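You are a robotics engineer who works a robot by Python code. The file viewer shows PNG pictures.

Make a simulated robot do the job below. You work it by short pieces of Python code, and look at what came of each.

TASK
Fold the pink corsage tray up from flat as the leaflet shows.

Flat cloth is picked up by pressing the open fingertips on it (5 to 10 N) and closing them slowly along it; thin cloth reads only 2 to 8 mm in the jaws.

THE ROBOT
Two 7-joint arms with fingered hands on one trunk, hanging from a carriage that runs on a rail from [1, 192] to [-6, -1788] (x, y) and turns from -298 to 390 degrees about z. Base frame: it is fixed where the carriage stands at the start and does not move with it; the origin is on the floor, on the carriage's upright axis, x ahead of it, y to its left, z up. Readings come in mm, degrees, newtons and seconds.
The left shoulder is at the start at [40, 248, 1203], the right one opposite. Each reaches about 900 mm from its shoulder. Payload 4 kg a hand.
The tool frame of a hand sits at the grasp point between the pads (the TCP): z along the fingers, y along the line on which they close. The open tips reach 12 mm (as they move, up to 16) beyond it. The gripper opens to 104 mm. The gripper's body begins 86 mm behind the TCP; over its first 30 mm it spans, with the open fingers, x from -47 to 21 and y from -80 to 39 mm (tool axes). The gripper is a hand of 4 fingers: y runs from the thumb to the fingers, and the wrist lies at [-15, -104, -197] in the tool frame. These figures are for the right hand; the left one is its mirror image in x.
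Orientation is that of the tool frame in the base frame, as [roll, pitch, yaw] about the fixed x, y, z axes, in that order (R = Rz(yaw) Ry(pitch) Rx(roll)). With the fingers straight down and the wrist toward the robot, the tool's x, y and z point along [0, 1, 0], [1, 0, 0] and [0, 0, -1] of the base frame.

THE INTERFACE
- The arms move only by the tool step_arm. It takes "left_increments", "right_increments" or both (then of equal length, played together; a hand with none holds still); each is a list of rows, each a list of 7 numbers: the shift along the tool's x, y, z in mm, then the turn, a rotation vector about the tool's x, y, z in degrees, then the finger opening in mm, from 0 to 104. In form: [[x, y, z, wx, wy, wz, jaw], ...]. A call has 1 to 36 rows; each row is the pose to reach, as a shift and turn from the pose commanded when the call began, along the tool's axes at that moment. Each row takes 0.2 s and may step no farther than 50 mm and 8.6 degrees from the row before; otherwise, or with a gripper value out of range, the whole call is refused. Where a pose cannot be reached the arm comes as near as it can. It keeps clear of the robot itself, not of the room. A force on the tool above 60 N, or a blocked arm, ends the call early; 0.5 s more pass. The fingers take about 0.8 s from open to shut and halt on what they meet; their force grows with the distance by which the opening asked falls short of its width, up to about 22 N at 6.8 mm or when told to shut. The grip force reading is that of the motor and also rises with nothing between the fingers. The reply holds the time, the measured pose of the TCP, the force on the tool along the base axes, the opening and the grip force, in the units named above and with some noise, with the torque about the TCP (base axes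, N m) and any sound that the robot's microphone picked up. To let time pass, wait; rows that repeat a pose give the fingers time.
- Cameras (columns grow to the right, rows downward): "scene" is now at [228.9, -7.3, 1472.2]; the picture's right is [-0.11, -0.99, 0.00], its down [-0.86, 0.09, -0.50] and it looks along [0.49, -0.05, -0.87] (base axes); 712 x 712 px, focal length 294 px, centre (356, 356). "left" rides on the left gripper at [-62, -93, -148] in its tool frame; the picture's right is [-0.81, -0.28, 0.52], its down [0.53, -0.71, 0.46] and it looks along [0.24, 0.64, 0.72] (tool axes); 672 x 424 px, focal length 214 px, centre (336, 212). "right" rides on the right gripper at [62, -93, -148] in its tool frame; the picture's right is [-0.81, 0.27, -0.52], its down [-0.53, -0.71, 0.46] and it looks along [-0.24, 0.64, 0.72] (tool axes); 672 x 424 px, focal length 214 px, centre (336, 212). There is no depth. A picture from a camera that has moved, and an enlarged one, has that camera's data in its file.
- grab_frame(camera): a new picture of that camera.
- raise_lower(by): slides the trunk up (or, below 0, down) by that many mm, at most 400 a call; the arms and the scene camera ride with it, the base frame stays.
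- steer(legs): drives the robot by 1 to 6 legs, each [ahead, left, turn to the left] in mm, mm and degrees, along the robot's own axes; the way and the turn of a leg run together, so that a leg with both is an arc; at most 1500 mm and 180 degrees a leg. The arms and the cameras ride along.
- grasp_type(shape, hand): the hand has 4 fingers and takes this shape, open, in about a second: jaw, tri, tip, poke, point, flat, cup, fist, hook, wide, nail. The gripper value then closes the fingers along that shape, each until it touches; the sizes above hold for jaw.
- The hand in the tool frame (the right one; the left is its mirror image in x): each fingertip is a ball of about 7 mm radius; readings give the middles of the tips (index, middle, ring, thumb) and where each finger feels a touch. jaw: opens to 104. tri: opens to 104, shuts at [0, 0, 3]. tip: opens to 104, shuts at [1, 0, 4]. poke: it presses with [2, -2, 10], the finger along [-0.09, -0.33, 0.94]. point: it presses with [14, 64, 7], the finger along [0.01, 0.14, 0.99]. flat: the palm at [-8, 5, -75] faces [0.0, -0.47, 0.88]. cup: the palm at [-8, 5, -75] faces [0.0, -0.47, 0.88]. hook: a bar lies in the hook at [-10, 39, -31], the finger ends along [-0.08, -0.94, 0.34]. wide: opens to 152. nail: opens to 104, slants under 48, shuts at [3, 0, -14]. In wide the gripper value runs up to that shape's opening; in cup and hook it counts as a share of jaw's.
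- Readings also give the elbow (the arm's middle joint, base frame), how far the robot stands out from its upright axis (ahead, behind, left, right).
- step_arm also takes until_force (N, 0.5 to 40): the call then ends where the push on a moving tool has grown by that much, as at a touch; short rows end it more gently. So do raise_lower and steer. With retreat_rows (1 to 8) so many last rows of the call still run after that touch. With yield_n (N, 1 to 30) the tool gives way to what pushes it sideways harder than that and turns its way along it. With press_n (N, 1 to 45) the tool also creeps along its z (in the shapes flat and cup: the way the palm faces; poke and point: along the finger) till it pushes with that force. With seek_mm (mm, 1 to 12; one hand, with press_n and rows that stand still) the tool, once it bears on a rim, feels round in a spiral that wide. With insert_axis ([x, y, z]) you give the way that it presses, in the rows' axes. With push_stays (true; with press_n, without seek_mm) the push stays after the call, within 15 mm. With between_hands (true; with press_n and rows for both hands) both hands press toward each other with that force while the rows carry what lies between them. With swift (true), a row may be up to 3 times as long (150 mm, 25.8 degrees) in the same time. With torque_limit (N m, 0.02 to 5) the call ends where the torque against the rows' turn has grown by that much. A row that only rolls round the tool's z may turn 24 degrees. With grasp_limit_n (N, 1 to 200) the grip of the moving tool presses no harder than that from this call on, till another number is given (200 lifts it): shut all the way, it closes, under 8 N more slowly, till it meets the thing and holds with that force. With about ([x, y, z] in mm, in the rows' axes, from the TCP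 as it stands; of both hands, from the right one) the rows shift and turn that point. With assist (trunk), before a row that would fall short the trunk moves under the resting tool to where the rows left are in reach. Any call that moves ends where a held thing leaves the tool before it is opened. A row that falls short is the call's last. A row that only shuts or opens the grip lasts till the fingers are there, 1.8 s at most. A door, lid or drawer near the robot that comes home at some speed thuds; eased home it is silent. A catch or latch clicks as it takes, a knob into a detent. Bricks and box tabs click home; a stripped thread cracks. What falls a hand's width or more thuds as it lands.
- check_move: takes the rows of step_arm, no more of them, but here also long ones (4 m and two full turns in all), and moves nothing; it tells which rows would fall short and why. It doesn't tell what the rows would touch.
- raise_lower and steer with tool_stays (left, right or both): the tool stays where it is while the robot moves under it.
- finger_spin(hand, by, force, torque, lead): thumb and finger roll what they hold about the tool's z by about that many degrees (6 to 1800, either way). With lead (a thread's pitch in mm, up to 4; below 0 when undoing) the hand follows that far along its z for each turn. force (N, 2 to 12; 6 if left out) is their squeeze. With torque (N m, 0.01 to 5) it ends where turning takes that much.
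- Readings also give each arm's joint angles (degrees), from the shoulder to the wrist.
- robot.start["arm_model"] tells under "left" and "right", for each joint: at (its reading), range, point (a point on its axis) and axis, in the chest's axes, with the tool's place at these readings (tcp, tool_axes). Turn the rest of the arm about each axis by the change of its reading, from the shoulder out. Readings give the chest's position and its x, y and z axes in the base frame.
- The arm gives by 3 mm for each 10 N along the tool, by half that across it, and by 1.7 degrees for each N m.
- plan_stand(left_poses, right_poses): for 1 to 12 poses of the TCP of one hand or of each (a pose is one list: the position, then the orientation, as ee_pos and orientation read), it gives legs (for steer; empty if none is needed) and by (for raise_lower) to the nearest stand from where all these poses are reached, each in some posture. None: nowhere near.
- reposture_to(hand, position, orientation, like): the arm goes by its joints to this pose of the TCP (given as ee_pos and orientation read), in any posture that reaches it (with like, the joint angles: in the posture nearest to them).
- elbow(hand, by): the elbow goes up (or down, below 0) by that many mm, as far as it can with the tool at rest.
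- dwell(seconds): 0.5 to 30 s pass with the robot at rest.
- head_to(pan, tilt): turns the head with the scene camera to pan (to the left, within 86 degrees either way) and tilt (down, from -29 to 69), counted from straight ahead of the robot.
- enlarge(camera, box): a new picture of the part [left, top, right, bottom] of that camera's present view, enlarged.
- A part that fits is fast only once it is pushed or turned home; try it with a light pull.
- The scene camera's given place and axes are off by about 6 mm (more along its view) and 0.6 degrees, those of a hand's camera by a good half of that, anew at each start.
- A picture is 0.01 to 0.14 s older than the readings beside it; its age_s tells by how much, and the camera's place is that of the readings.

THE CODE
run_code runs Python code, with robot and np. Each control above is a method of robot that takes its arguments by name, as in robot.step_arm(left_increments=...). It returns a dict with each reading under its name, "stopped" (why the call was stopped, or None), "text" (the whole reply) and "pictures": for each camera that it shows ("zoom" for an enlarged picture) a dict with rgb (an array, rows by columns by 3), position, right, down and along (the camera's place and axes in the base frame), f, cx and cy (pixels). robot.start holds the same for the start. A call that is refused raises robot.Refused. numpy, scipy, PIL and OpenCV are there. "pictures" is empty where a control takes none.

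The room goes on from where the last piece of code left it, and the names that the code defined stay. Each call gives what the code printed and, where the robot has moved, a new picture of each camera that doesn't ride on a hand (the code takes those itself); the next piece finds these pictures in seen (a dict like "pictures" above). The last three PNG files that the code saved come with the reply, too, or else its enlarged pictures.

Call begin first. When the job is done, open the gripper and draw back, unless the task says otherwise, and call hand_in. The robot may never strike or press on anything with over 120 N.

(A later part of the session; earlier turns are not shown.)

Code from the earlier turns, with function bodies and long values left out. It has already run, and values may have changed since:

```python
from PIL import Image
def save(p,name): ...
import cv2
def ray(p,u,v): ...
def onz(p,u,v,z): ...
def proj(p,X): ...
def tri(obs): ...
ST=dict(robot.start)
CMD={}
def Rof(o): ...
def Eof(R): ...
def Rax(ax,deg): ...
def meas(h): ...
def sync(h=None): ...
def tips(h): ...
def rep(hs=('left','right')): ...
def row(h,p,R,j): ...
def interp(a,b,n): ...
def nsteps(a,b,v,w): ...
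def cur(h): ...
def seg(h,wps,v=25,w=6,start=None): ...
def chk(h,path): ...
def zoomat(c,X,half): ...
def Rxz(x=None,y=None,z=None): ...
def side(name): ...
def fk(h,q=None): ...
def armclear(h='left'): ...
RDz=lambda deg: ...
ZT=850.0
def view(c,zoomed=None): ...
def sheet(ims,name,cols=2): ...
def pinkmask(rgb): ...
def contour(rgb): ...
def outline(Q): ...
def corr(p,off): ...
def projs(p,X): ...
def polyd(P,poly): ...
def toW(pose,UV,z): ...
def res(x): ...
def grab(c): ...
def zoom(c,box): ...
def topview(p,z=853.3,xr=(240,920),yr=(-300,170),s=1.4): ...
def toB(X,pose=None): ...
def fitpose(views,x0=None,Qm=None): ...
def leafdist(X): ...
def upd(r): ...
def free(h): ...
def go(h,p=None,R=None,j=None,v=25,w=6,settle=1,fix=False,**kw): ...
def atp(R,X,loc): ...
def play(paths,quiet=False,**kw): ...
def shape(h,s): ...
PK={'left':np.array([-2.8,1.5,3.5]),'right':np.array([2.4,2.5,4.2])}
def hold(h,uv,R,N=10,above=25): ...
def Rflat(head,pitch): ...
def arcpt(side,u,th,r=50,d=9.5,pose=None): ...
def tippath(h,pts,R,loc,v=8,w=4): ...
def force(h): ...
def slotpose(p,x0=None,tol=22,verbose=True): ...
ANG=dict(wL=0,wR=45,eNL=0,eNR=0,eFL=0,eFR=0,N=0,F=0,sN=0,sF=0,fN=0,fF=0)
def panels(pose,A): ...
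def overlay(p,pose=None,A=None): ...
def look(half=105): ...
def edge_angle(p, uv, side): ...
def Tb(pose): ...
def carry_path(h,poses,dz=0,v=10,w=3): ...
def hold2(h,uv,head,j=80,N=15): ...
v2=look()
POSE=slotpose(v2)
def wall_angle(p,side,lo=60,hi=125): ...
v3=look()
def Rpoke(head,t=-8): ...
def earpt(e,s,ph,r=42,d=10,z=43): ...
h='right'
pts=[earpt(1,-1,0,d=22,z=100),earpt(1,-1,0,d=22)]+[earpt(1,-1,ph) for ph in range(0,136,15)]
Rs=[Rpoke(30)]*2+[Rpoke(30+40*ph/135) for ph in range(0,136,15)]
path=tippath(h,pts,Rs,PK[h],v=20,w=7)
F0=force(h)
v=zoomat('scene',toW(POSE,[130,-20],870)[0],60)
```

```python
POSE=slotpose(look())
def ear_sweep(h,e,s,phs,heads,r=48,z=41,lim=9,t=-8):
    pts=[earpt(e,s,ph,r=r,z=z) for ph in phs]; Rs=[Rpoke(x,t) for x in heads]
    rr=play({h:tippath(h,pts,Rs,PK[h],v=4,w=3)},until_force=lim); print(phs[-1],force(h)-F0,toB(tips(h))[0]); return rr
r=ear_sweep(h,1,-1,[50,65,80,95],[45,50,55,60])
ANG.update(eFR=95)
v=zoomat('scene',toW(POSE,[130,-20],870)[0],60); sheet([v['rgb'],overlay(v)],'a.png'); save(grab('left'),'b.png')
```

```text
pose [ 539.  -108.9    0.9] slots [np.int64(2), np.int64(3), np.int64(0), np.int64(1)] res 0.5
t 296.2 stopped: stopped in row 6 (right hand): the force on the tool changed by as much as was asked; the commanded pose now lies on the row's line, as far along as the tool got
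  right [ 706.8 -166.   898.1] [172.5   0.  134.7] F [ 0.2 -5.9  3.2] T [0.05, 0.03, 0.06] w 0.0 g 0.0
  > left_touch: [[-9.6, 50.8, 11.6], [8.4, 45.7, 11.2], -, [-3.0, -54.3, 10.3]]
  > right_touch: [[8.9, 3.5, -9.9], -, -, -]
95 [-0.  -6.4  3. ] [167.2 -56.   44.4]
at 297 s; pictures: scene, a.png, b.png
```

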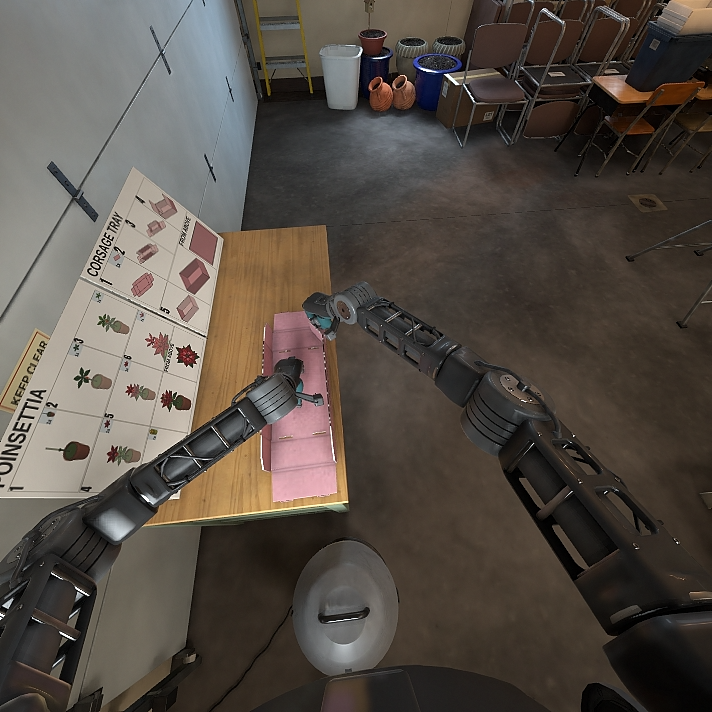

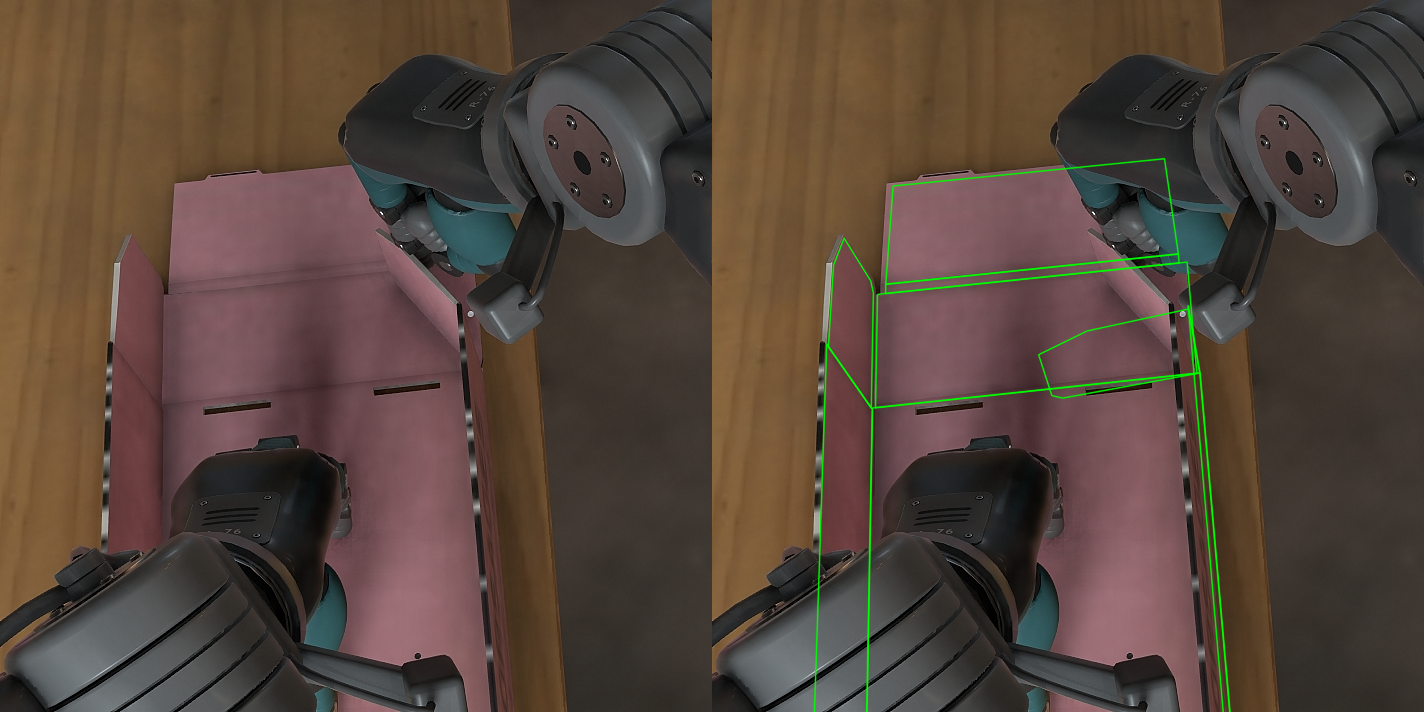

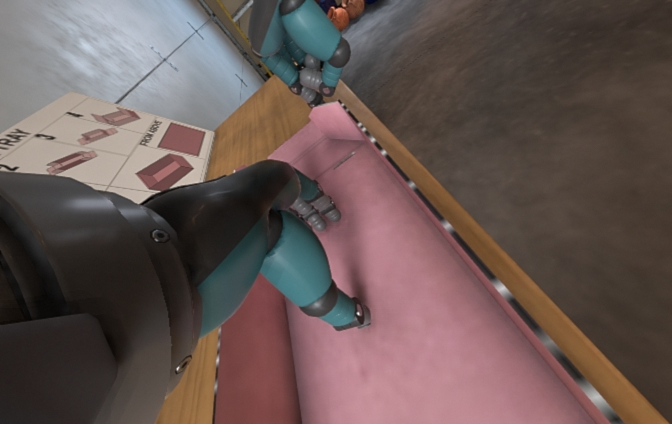

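```python
POSE=slotpose(look())
z1=zoomat('left',toW(POSE,[160,-55],870)[0],56)
X=tips(h)[0]; R=CMD[h][1]
go(h,atp(R,earpt(1,-1,0,r=50,d=22,z=46),PK[h]),v=5)
z2=zoomat('left',toW(POSE,[160,-55],870)[0],56)
v=look(); POSE=slotpose(v); print(wall_angle(v,1),wall_angle(v,-1))
sheet([z1['rgb'],z2['rgb']],'a.png'); ANG['eFR']=0; Image.fromarray(overlay(zoomat('scene',toW(POSE,[130,-20],870)[0],60))).save('b.png')
```

```text
pose [ 539.2 -108.4    1.1] slots [np.int64(2), np.int64(3), np.int64(0), np.int64(1)] res 0.5
!! off right 4.8
t 299.4 stopped: None
  right [ 712.  -205.3  899.5] [172.5   0.  134.8] F [ 0.  -0.7 -0.9] T [0.01, -0.01, -0.05] w 0.0 g 0.0
  > left_touch: [[-10.7, 50.3, 10.9], [9.0, 46.3, 11.0], -, [-3.3, -54.6, 10.2]]
pose [ 539.1 -108.3    1.2] slots [np.int64(2), np.int64(3), np.int64(0), np.int64(1)] res 0.5
84.0 88.5
at 299 s; pictures: scene, a.png, b.png
```

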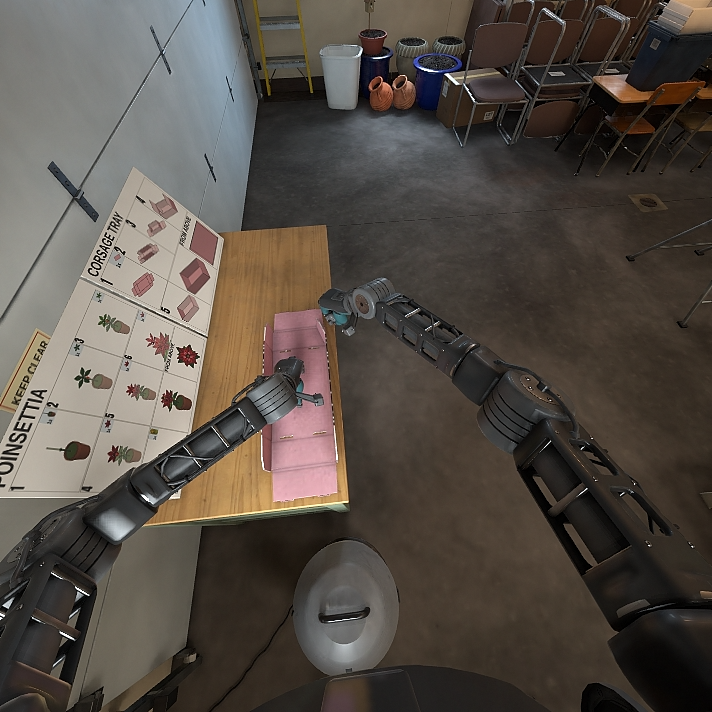

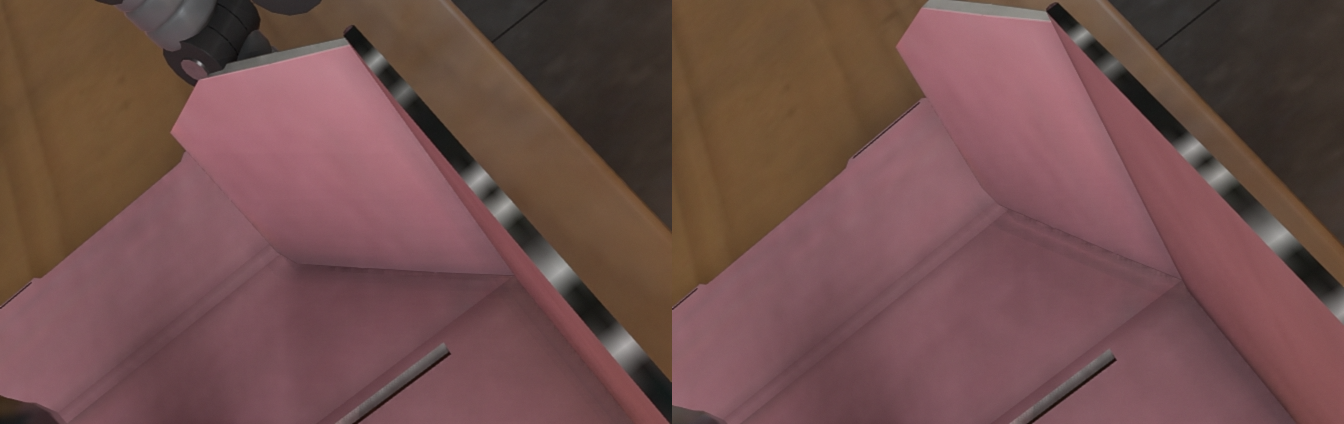

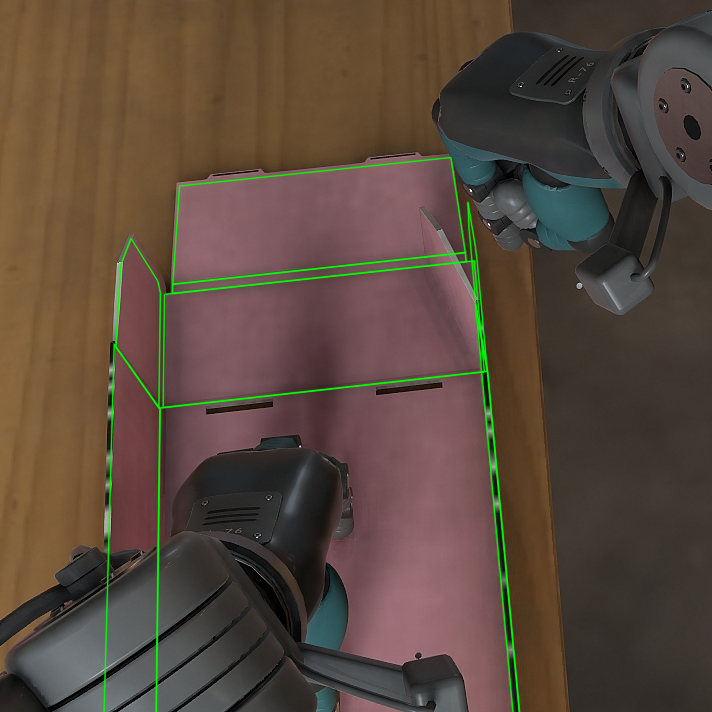

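```python
def lift(h,dz=90,v=15):
    sync(h); go(h,CMD[h][0]+[0,0,25],v=8,quiet=True,settle=1); sync(h); go(h,CMD[h][0]+[0,0,dz-25],v=v,quiet=True)
def prop(h,s,u=-8,N=14):
    # hand h stands in the tray, its finger knuckles against wall s
    R=RDz(POSE[2]+90*s); X=toW(POSE,[u,-s*3],853+10.5)[0]
    go(h,X+[0,0,85],R,104,quiet=True); go(h,X+[0,0,6],R,v=10,quiet=True,until_force=4)
    X=toW(POSE,[u,s*3.5],853+10.5)[0]
    go(h,X+[0,0,5],R,v=3,quiet=True); go(h,X+[0,0,-8],R,v=3,until_force=3,quiet=True)
    play({h:[cur(h)]*7},press_n=N,push_stays=True); print('held at\n',toB(tips(h)))
go('right',CMD['right'][0]+[-30,-60,70],quiet=True)
lift('left',95); prop('left',-1); armclear()
v=look(); POSE=slotpose(v); print(wall_angle(v,1),wall_angle(v,-1)); ANG['eFR']=20; Image.fromarray(overlay(v)).save('a.png')
```

```text
!! off left 7.8
t 315.2 stopped: None
  left [ 531.6 -115.3  863.4] [178.2  -0.4   0.8] F [-4.9  3.4 14.4] T [-0.87, -0.1, -0.26] w 98.9 g 0.1
  > left_touch: [-, [9.3, 60.9, 11.9], -, -]
held at
 [[-14.5 -63.7  12.2]
 [  2.5 -66.   11.4]
 [ 20.3 -67.   15.4]
 [ -6.6  55.1  12.8]]
   left elbow [ 254.  189. 1108.] wrist [ 545.   -4. 1056.] leaflet dist 121.0 q [46.2, 34.7, -61.2, 79.8, 89.2, -62.0, -61.8]
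pose [ 539.2 -108.8    1.2] slots [np.int64(2), np.int64(3), np.int64(0), np.int64(1)] res 0.5
84.0 85.0
at 315 s; pictures: scene, a.png
```

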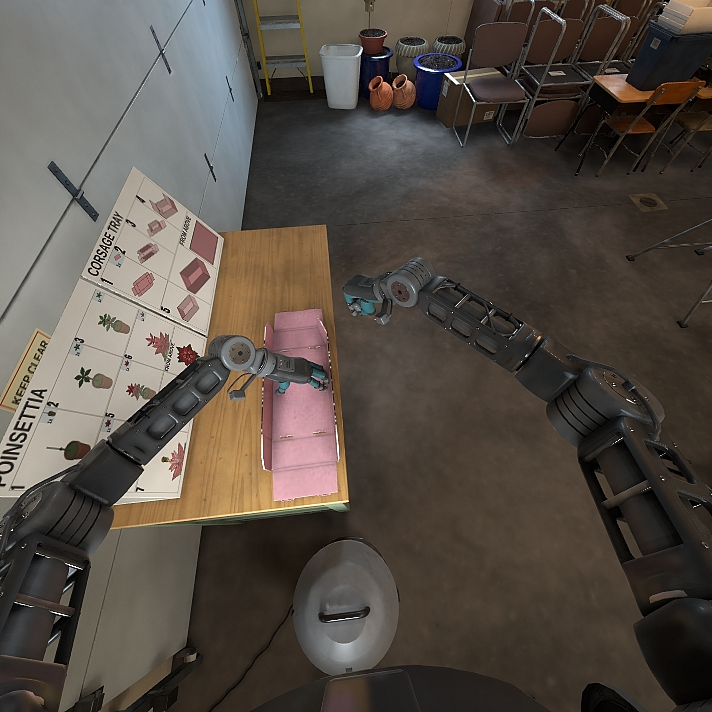

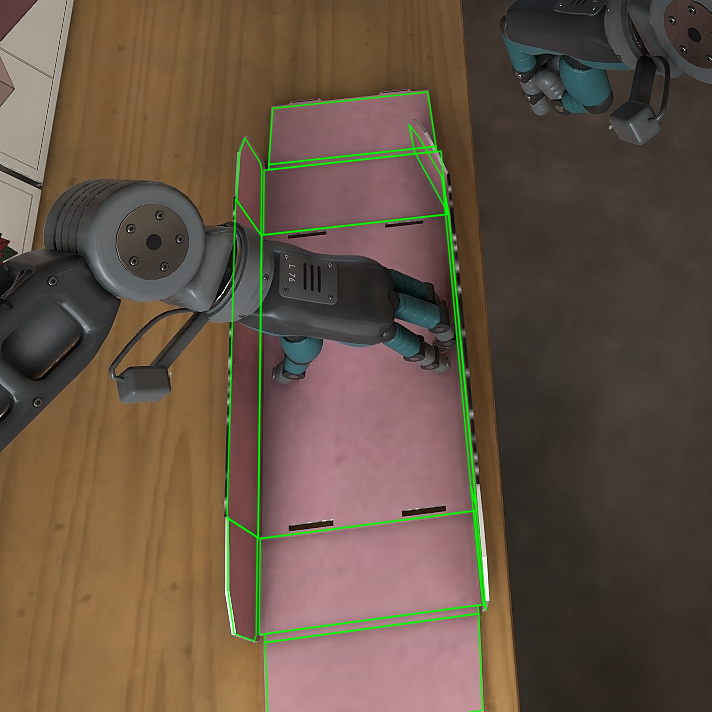

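```python
sync('left'); p,R,j=cur('left')
play({'left':seg('left',[(p,R@Rax([1,0,0],-2.0))],5,0.7)+[(p,R@Rax([1,0,0],-2.0),j)]*4},press_n=14,push_stays=True); print(toB(tips('left')))
```

```text
t 317.1 stopped: None
  left [ 533.6 -113.3  862.5] [178.1  -0.4   1.3] F [-0.2  1.6 14.4] T [0.13, -0.02, 0.06] w 97.5 g 0.0
  > left_touch: [-, [7.8, 63.7, 11.0], -, [-0.5, -62.2, 6.4]]
[[-12.1 -61.3  11.4]
 [  6.6 -66.1  11.5]
 [ 22.7 -64.3  14.6]
 [ -6.7  56.6   9.9]]
at 317 s; pictures: scene
```

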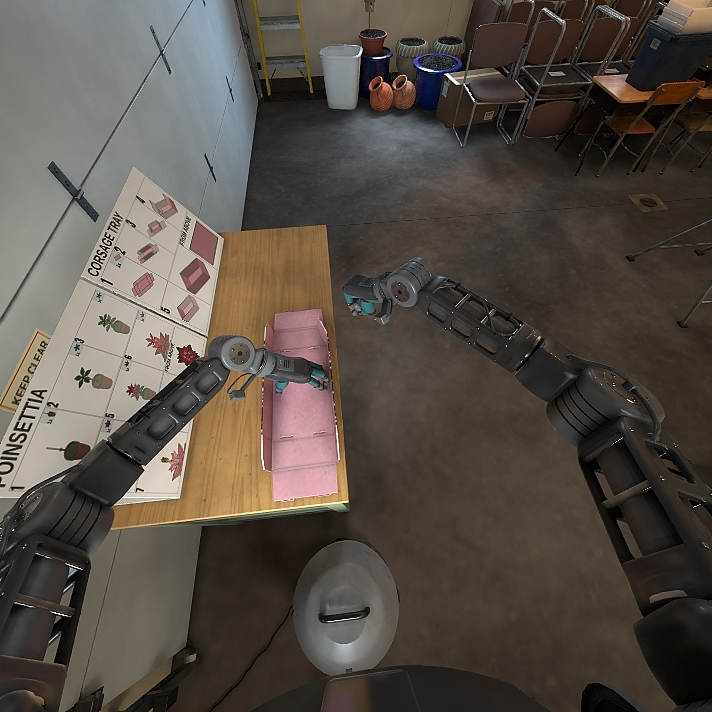

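```python
POSE=slotpose(look())
def ear_start(h,e,s,head,ph=0,r=46):
    R=Rpoke(head)
    go(h,atp(R,earpt(e,s,ph,r=r,d=22,z=105),PK[h]),R,quiet=True)
    go(h,atp(R,earpt(e,s,ph,r=r,d=22,z=42),PK[h]),R,v=8,until_force=3,quiet=True); print(ST['stopped'],toB(tips(h))[0])
    return force(h)
F0=ear_start(h,1,-1,32)
r=ear_sweep(h,1,-1,[15,30,45,60],[35,40,45,50],r=46,z=43,lim=6)
if not r['stopped']: r=ear_sweep(h,1,-1,[75,95],[55,62],r=46,z=43,lim=6)
ANG.update(eFR=95)
v=zoomat('scene',toW(POSE,[130,-20],870)[0],60); sheet([v['rgb'],overlay(v)],'a.png')
```

```text
pose [ 539.3 -108.9    1.2] slots [np.int64(2), np.int64(3), np.int64(0), np.int64(1)] res 0.9
None [ 170.3 -100.3   42.2]
t 327.7 stopped: None
  right [ 695.2 -152.2  896.2] [171.6   0.2 139.9] F [ 0.2 -0.6  0.3] T [0.0, 0.02, 0.0] w 0.0 g 0.1
  > left_touch: [-, [8.2, 60.5, 12.6], -, [-2.7, -65.3, 7.1]]
  > right_touch: [[9.2, 5.5, -14.2], -, -, -]
60 [ 0.8 -0.1  0. ] [150.5 -46.8  45.2]
t 331.4 stopped: None
  right [ 670.3 -140.1  896. ] [171.7  -0.1 151.9] F [ 0.9 -0.5  0.4] T [-0.03, 0.03, 0.05] w 0.0 g 0.0
  > left_touch: [-, [7.4, 61.5, 11.8], -, [-2.5, -65.0, 7.0]]
  > right_touch: [[7.8, -10.4, -1.1], -, -, [2.6, -21.4, -18.5]]
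95 [ 1. -0.  1.] [123.3 -37.8  46.2]
at 334 s; pictures: scene, a.png
```

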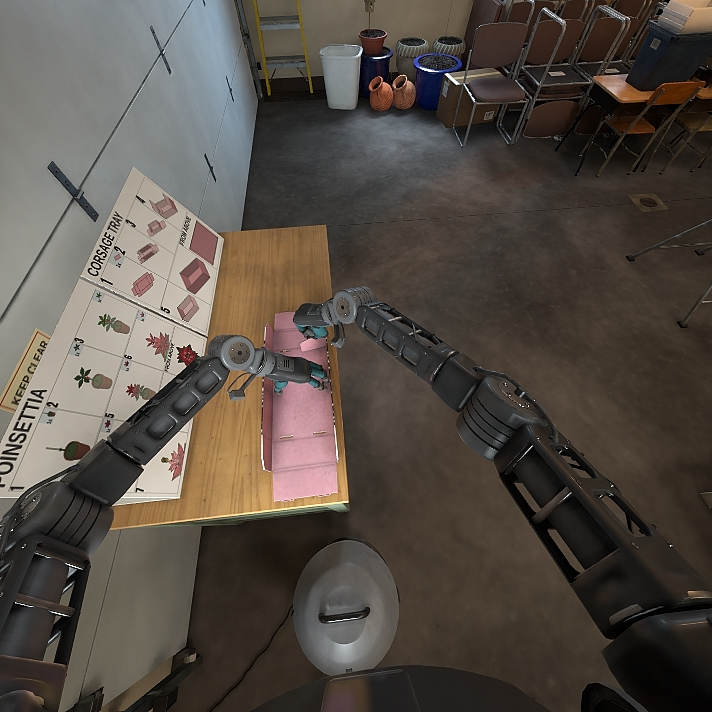

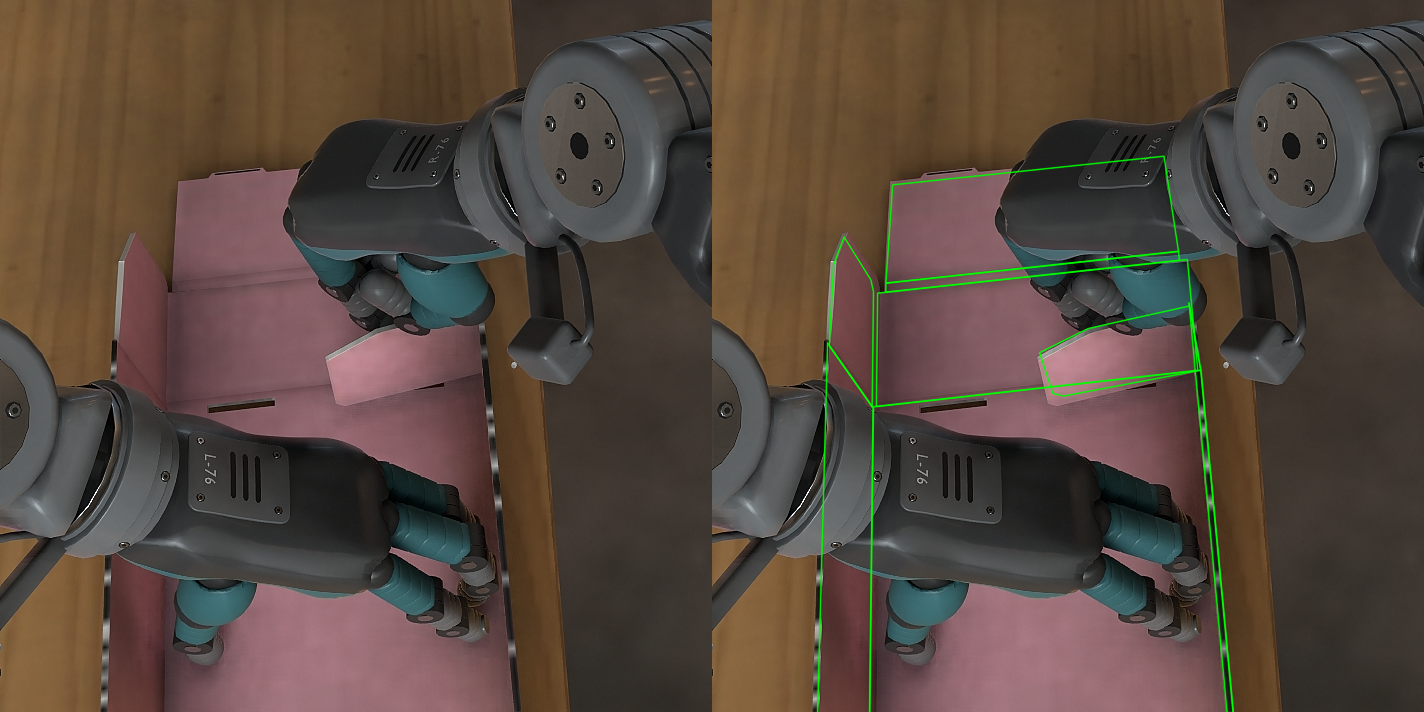

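```python
r=ear_sweep(h,1,-1,[105,118,130],[66,72,76],r=46,z=46,lim=6)
ANG.update(eFR=130); v1=zoomat('scene',toW(POSE,[130,-20],870)[0],60); o1=overlay(v1)
r=ear_sweep(h,1,-1,[115,100,85,70],[70,62,56,50],r=46,z=46,lim=6)
go(h,CMD[h][0]+[0,-20,70],v=12,quiet=True)
ANG.update(eFR=90); v=zoomat('scene',toW(POSE,[130,-20],870)[0],60); sheet([o1,overlay(v)],'a.png')
```

```text
t 338.6 stopped: None
  right [ 643.7 -143.7  898.4] [171.7   0.4 165.7] F [1.8 0.  0.5] T [-0.01, 0.01, 0.0] w 0.0 g 0.1
  > left_touch: [-, [8.3, 61.6, 11.5], -, [-3.5, -65.3, 7.0]]
  > right_touch: [[6.2, -4.1, 3.4], -, -, -]
130 [0.5 0.5 0.5] [101.4 -35.8  45.2]
t 344.9 stopped: None
  right [ 690.  -149.   899.6] [171.7   0.  139.8] F [ 0.1  0.3 -0.1] T [-0.03, -0.03, -0.01] w 0.0 g 0.0
  > left_touch: [-, [8.4, 61.9, 12.0], -, [-2.8, -65.3, 7.6]]
70 [-0.2 -0.3 -0. ] [147.5 -42.1  47.2]
at 350 s; pictures: scene, a.png
```

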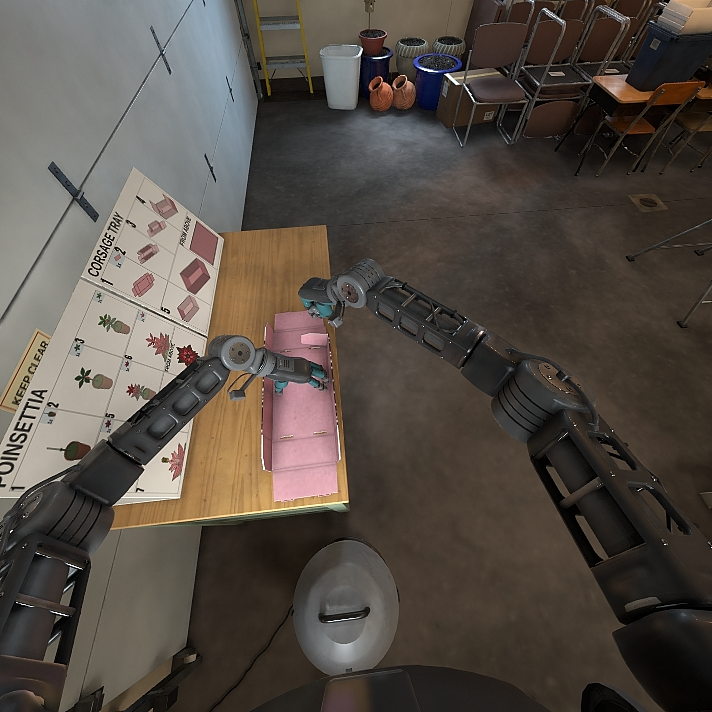

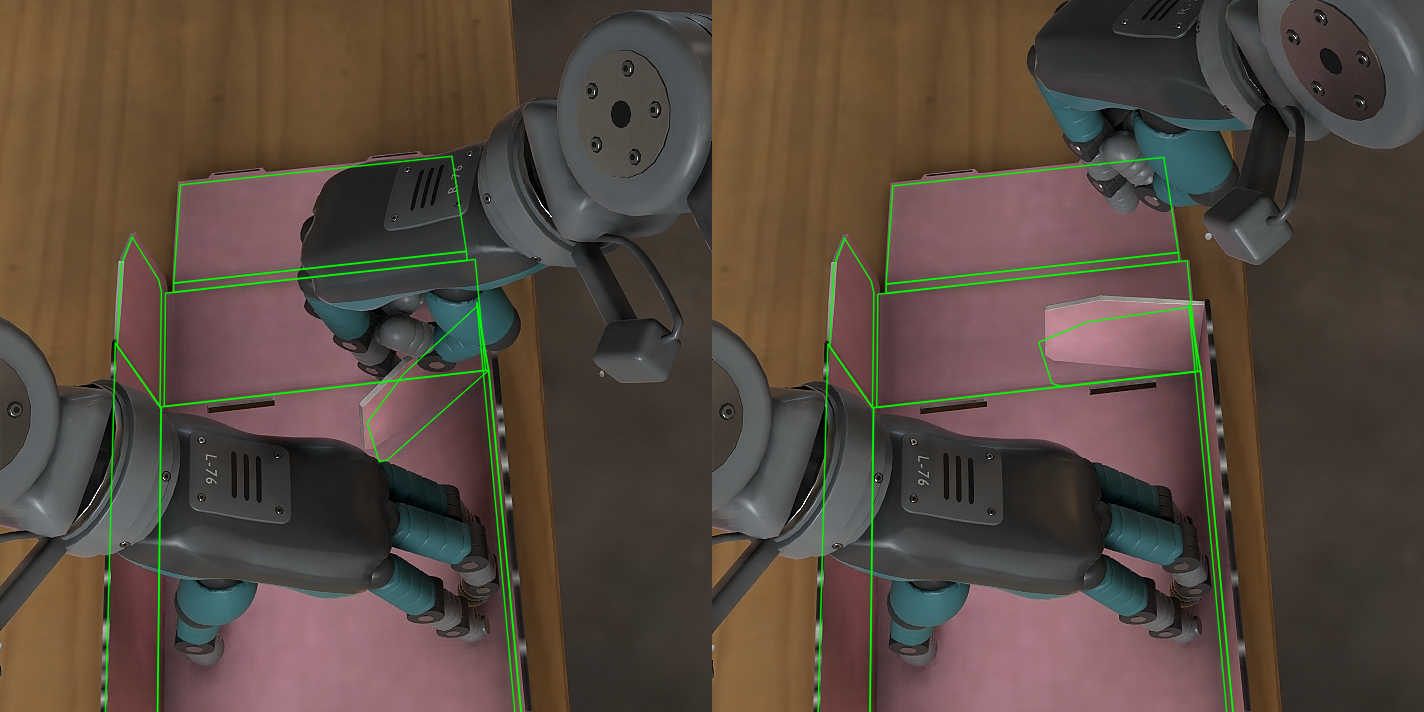

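```python
ANG.update(eFR=80)
go(h,CMD[h][0]+[-60,-100,0],quiet=True)
F0=ear_start(h,-1,-1,70)
r=ear_sweep(h,-1,-1,[15,30,45,60,75],[72,75,78,82,86],r=46,z=44,lim=6)
if not r['stopped']: r=ear_sweep(h,-1,-1,[90,105,120,135],[90,92,94,96],r=46,z=45,lim=6)
ANG.update(eNR=135); o1=overlay(zoomat('scene',toW(POSE,[-130,-20],870)[0],70))
if not r['stopped']:
    r=ear_sweep(h,-1,-1,[120,100,85,70],[94,90,86,82],r=46,z=46,lim=6)
    go(h,CMD[h][0]+[0,0,50],v=12,quiet=True); go(h,CMD[h][0]+[60,-160,40],quiet=True)
ANG.update(eNR=90); v=zoomat('scene',toW(POSE,[-130,-20],870)[0],70); sheet([o1,overlay(v)],'a.png')
```

```text
None [-173.9 -104.6   44.3]
t 367.5 stopped: None
  right [ 396.8 -152.6  897.2] [172.    0.2 175.8] F [-0.7  0.1 -0.5] T [-0.01, 0.01, 0.01] w 0.0 g 0.1
  > left_touch: [-, [8.3, 61.3, 11.2], -, [-3.4, -64.9, 7.9]]
  > right_touch: [[-2.5, 9.1, -14.8], -, -, -]
75 [-0.9 -0.3  0.1] [-145.6  -40.8   45.1]
t 372.9 stopped: None
  right [ 445.1 -152.8  898.3] [ 172.3    0.2 -174.1] F [-1.6  0.7 -0.4] T [0.01, -0.01, -0.01] w 0.0 g 0.1
  > left_touch: [-, [7.3, 62.7, 11.7], -, [-4.1, -63.7, 8.2]]
  > right_touch: [[-0.9, -6.2, 2.4], -, -, -]
135 [0.2 1.6 0.7] [-98.7 -50.1  46.6]
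t 379.7 stopped: None
  right [ 394.7 -154.4  898.5] [171.9   0.1 172.1] F [0.7 0.1 0.2] T [0.0, 0.03, 0.0] w 0.0 g 0.1
  > left_touch: [-, [7.7, 61.7, 10.8], -, [-3.8, -64.8, 7.5]]
70 [-0.2  0.2  0.4] [-147.6  -42.6   45.3]
at 387 s; pictures: scene, a.png
```

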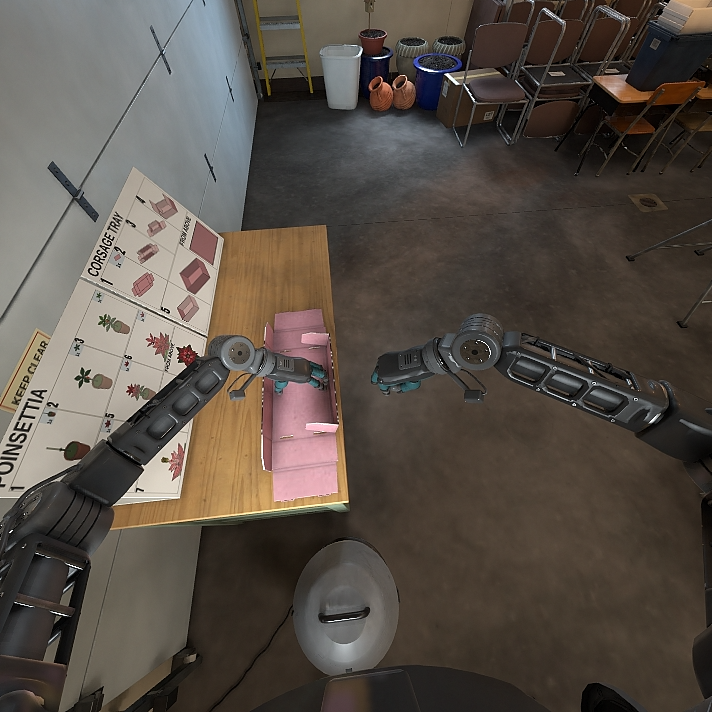

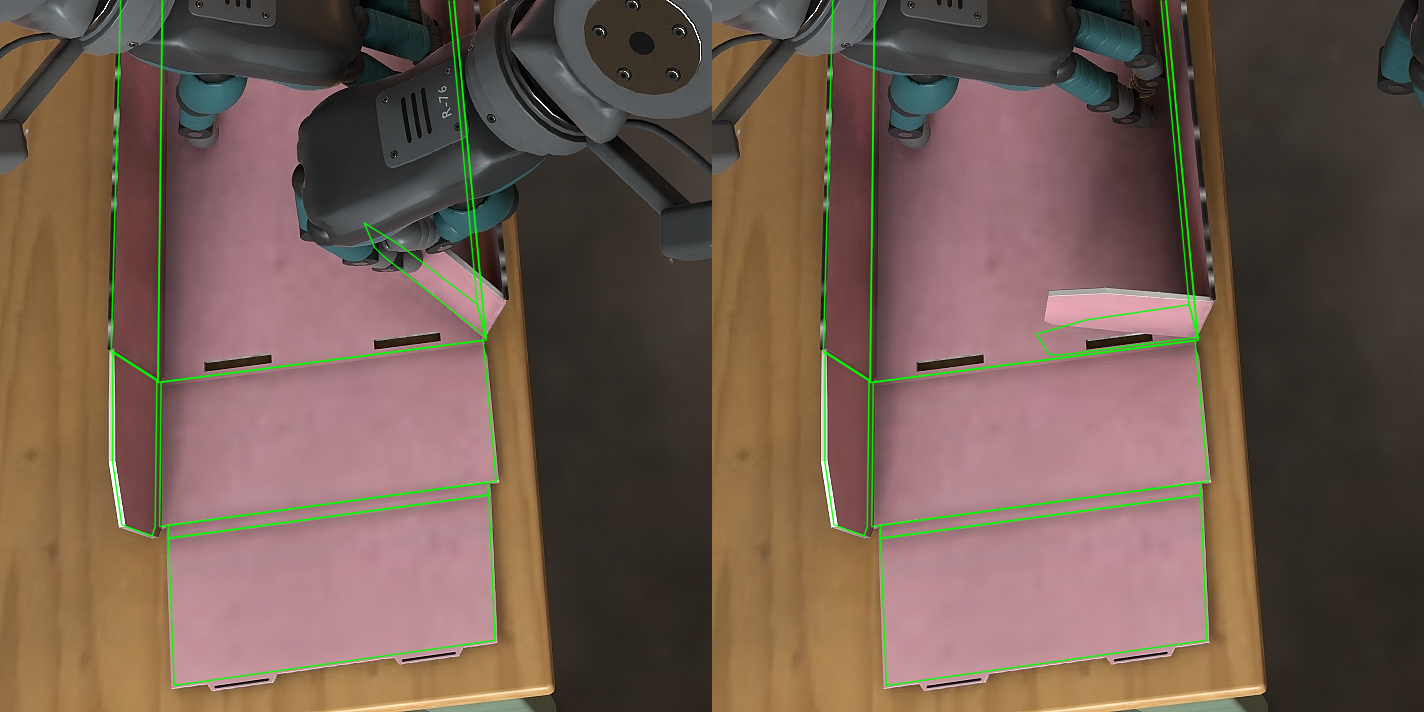

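```python
lift('left',110)
go('left',[480,60,1020],RDz(-50),quiet=True); armclear()
shape('left','poke'); shape('right','jaw')
v=look(); POSE=slotpose(v); print(wall_angle(v,1),wall_angle(v,-1)); ANG.update(eNR=100); Image.fromarray(overlay(v)).save('a.png')
def hold2(h,uv,head,j=80,N=15):
    R=RDz(POSE[2]+head)@Rax([1,0,0],-0.8); X=toW(POSE,uv,853+10.5)[0]
    go(h,X+[0,0,90],R,j,quiet=True); go(h,X+[0,0,15],R,v=12,quiet=True,until_force=4)
    go(h,X+[0,0,-8],R,v=3,until_force=3,quiet=True)
    play({h:[cur(h)]*7},press_n=N,push_stays=True); print('held at\n',toB(tips(h)))
hold2('right',[0,-8],0,N=14)
```

```text
!! off left 8.2
   left elbow [ 122.  334. 1228.] wrist [ 424.  151. 1216.] leaflet dist 145.0 q [40.3, 75.3, -47.7, 115.8, 87.6, -53.1, -17.4]
pose [ 539.2 -108.8    1.1] slots [np.int64(2), np.int64(3), np.int64(0), np.int64(1)] res 0.4
84.0 60.0
t 408.5 stopped: None
  right [ 540.8 -116.7  865.6] [179.2   0.1  91.1] F [-3.7 -2.7 15.2] T [-0.11, 0.08, -0.06] w 80.5 g 0.1
  > right_touch: [-, [-8.9, 46.4, 12.2], -, [3.0, -55.2, 9.7]]
held at
 [[ 48.5  -2.   11.8]
 [ 48.4 -18.9  12.3]
 [ 48.2 -36.   16.1]
 [-48.3  -8.4  12.2]]
at 409 s; pictures: scene, a.png
```

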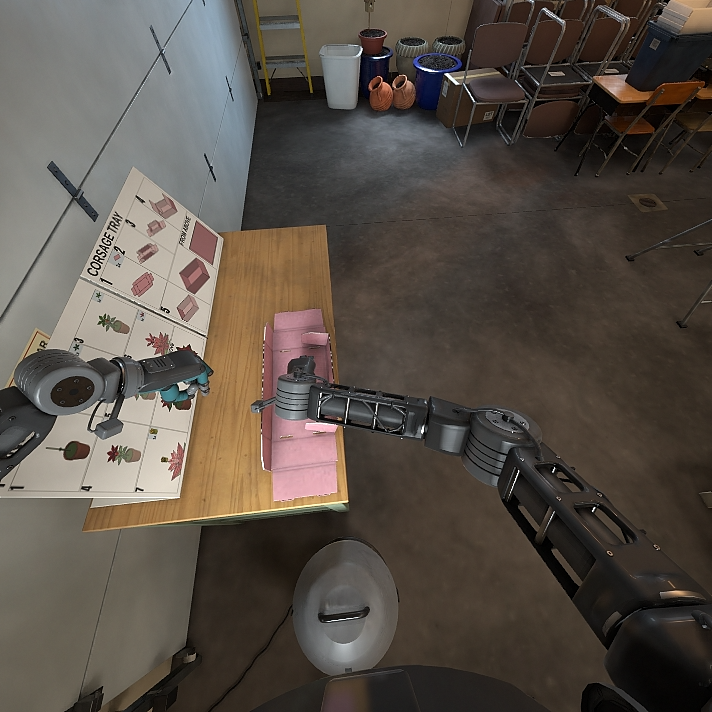

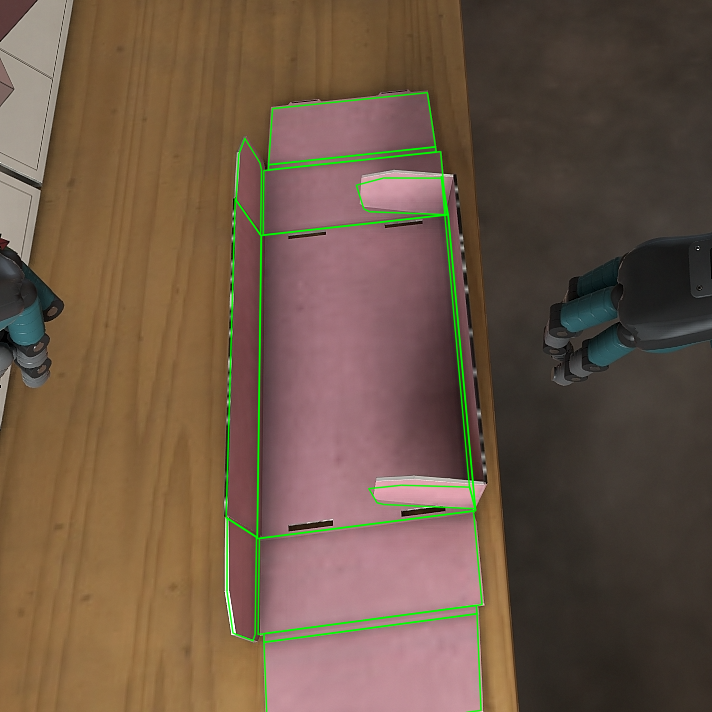

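```python
h='left'; Rp=Rpoke(-55,-10)
go(h,atp(Rp,arcpt(1,20,84,46,26)+[0,0,60],PK[h]),Rp,quiet=True); armclear()
go(h,atp(Rp,arcpt(1,20,84,46,26),PK[h]),Rp,v=8,until_force=3,quiet=True); armclear(); F0=force(h)
play({h:tippath(h,[arcpt(1,20,th,47,10) for th in [84,100,115]],Rp,PK[h],v=4)},until_force=10); print(force(h)-F0,toB(tips(h))[0])
v1=look(); print(wall_angle(v1,1,70,140))
play({h:tippath(h,[arcpt(1,20,100,47,10),arcpt(1,20,84,47,26)],Rp,PK[h],v=5)},until_force=10)
v=look(); POSE=slotpose(v); print(wall_angle(v,1,70,140)); ANG.update(wR=80,wL=90); sheet([v1['rgb'],overlay(v)],'a.png')
```

```text
left elbow [ 179.  288. 1155.] wrist [ 491.  124. 1134.] leaflet dist 95.0 q [39.6, 57.3, -49.8, 98.5, 87.5, -46.6, -31.8]
   left elbow [ 178.  272. 1131.] wrist [ 493.  125. 1073.] leaflet dist 85.0 q [35.2, 53.5, -50.6, 92.1, 88.4, -42.2, -39.5]
t 417.4 stopped: None
  left [560.1 -35.2 901.4] [170.   0.  35.] F [0.1 2.4 0. ] T [0.0, -0.03, -0.01] w 0.2 g 0.1
  > left_touch: [[-6.1, 6.3, 4.1], -, -, -]
  > right_touch: [-, [-9.3, 45.4, 12.1], -, [2.4, -54.4, 9.9]]
[-0.9  2.1  0.1] [19.3 72.1 50.3]
108.0
t 420.4 stopped: None
  left [558.3   5.  898.2] [169.9   0.   35. ] F [ 0.3 -0.6 -0.6] T [-0.01, 0.02, 0.03] w 0.2 g 0.1
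  > right_touch: [-, [-8.7, 44.5, 12.4], -, [3.0, -54.5, 9.8]]
pose [ 539.4 -108.7    1.2] slots [np.int64(3), np.int64(0), np.int64(1)] res 0.3
88.0
at 420 s; pictures: scene, a.png
```

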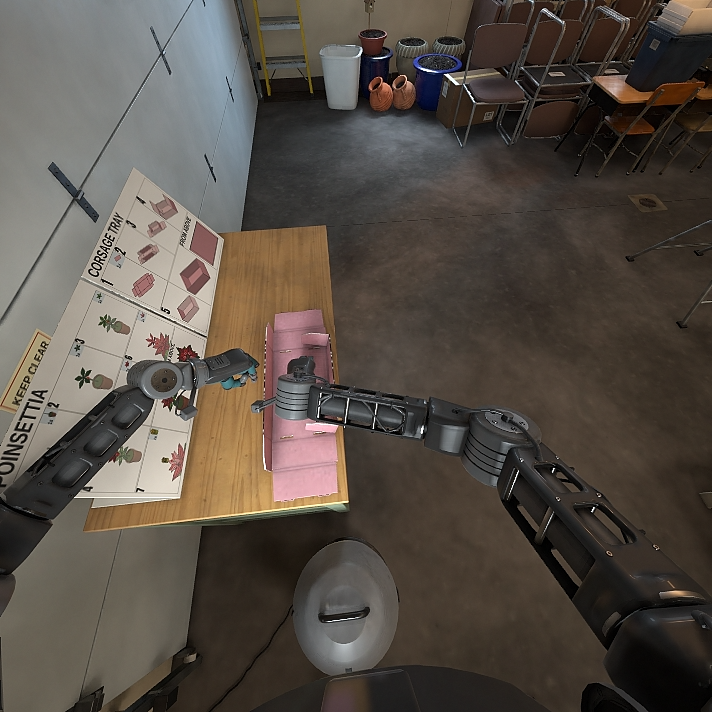

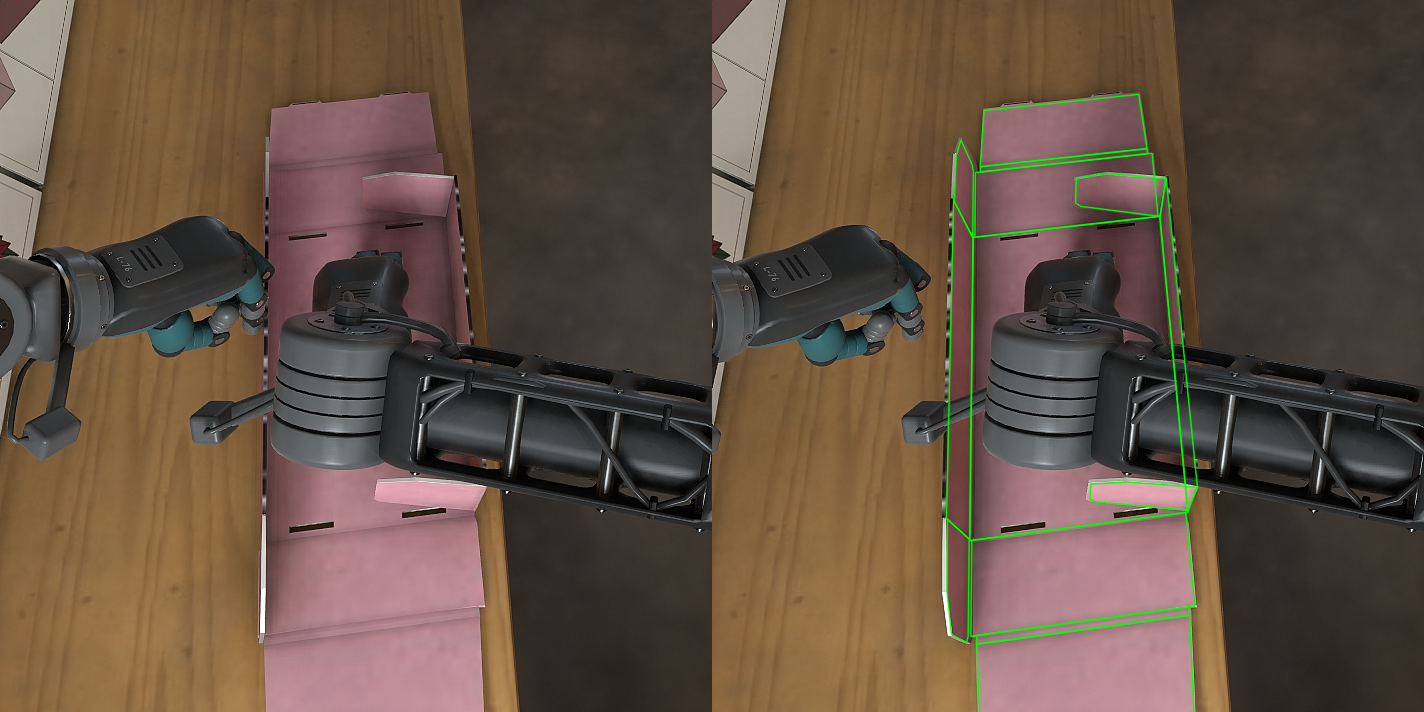

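```python
go('left',CMD['left'][0]+[40,0,80],Rpoke(-30),quiet=True); armclear()
def prop(h,s,u=-8,N=14,dv=1.0):
    R=RDz(POSE[2]+90*s)@Rax([1,0,0],-1.2); X=toW(POSE,[u,-s*4],853+10.5)[0]
    go(h,X+[0,0,85],R,104,quiet=True); go(h,X+[0,0,6],R,v=10,quiet=True,until_force=4)
    X=toW(POSE,[u,s*dv],853+10.5)[0]
    go(h,X+[0,0,5],R,v=3,quiet=True); go(h,X+[0,0,-8],R,v=3,until_force=3,quiet=True)
    play({h:[cur(h)]*7},press_n=N,push_stays=True); print('held at\n',toB(tips(h)))
lift('right',95); prop('right',1)
v=look(); POSE=slotpose(v); print(wall_angle(v,1,70,140)); Image.fromarray(overlay(v)).save('a.png')
```

```text
left elbow [ 195.  273. 1151.] wrist [ 492.   81. 1159.] leaflet dist 106.0 q [41.8, 53.7, -49.8, 101.7, 57.4, -48.9, 9.5]
!! off right 7.8
t 438.0 stopped: None
  right [ 531.1 -105.8  862.6] [ 178.2    0.2 -178.5] F [-2.7 -2.7 12.6] T [0.4, -0.05, 0.08] w 102.8 g 0.0
  > right_touch: [-, [-9.2, 62.3, 11.5], -, [0.0, -60.3, 8.0]]
held at
 [[-14.7  60.5  11.4]
 [  2.1  62.2  10.3]
 [ 19.8  61.7  15.2]
 [ -8.2 -56.5   9.3]]
pose [ 539.5 -108.2    1.3] slots [np.int64(3), np.int64(0), np.int64(1)] res 0.1
84.0
at 438 s; pictures: scene, a.png
```

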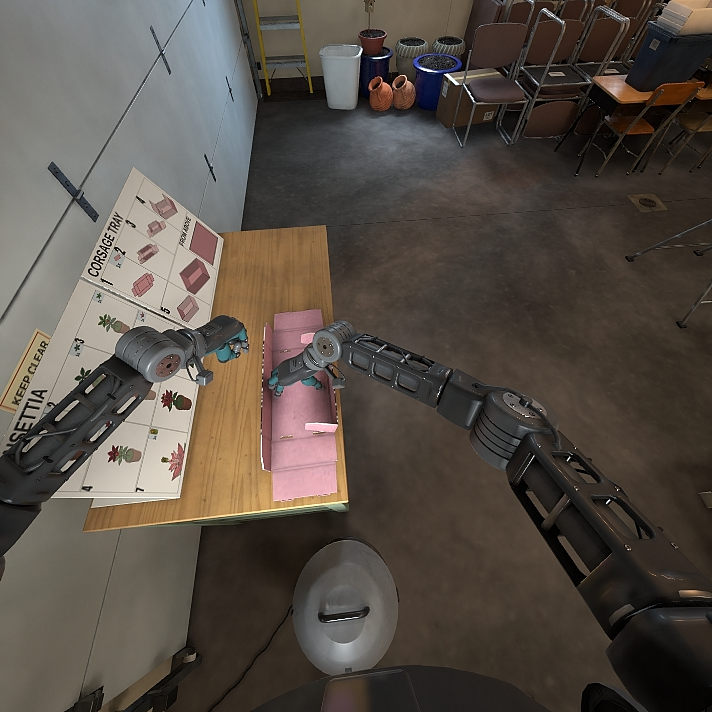

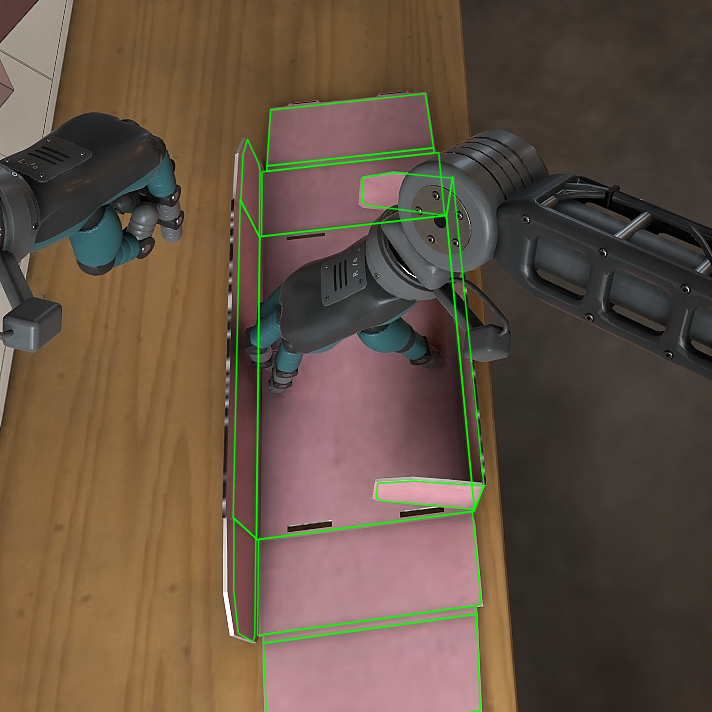

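```python
h='left'
F0=ear_start(h,1,1,-30); armclear()
r=ear_sweep(h,1,1,[15,30,45,60,75],[-33,-38,-43,-48,-54],r=46,z=44,lim=6); armclear()
if not r['stopped']: r=ear_sweep(h,1,1,[90,105,120,135],[-60,-66,-72,-76],r=46,z=46,lim=6); armclear()
ANG.update(eFL=135); o1=overlay(zoomat('scene',toW(POSE,[130,20],870)[0],70))
if not r['stopped']:
    r=ear_sweep(h,1,1,[120,100,85,70],[-70,-62,-56,-50],r=46,z=46,lim=6)
    go(h,CMD[h][0]+[0,0,60],v=12,quiet=True); go(h,CMD[h][0]+[-110,70,20],quiet=True); armclear()
ANG.update(eFL=90); v=zoomat('scene',toW(POSE,[130,20],870)[0],70); sheet([o1,overlay(v)],'a.png')
```

```text
None [170.9 101.6  42.5]
   left elbow [ 268.  181. 1123.] wrist [ 602.   78. 1076.] leaflet dist 130.0 q [49.4, 32.8, -53.0, 63.7, 64.6, -40.8, -13.2]
t 450.2 stopped: None
  left [687.1 -66.7 897.5] [171.7  -0.4  36. ] F [ 0.8 -0.5  0.8] T [0.02, 0.0, -0.04] w 0.2 g 0.1
  > left_touch: [[-6.1, 8.0, -16.6], -, -, [-2.6, -21.7, -19.0]]
  > right_touch: [-, [-9.4, 61.1, 10.7], -, [3.8, -63.9, 7.5]]
75 [ 0.8 -0.1  2.1] [145.6  38.4  45.5]
   left elbow [ 285.  152. 1123.] wrist [ 620.   48. 1078.] leaflet dist 151.0 q [51.5, 27.0, -52.4, 58.2, 82.6, -49.4, -45.1]
t 455.8 stopped: None
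  left [642.1 -67.2 899.2] [172.1  -0.5  14.4] F [ 0.5 -0.1  0.5] T [0.03, -0.01, -0.06] w 0.2 g 0.0
  > left_touch: [[-6.4, -9.5, 1.0], -, -, -]
  > right_touch: [-, [-8.6, 61.5, 12.0], -, [3.7, -63.6, 7.7]]
135 [ 1.  -0.9 -0.8] [100.1  43.5  48.4]
   left elbow [ 283.  155. 1122.] wrist [ 621.   63. 1080.] leaflet dist 147.0 q [50.8, 27.6, -49.9, 57.9, 92.3, -63.9, -67.8]
t 461.9 stopped: None
  left [688.8 -64.3 899.4] [172.2  -0.2  40. ] F [-0.5  0.9 -0.6] T [0.02, 0.02, 0.01] w 0.2 g 0.1
  > right_touch: [-, [-8.4, 60.9, 10.6], -, [3.6, -63.6, 7.8]]
70 [ 0.3 -0.4  0.1] [149.6  37.8  45.5]
   left elbow [ 192.  279. 1159.] wrist [ 504.  116. 1161.] leaflet dist 101.0 q [42.6, 55.3, -49.0, 97.4, 81.5, -50.3, -23.5]
at 469 s; pictures: scene, a.png
```

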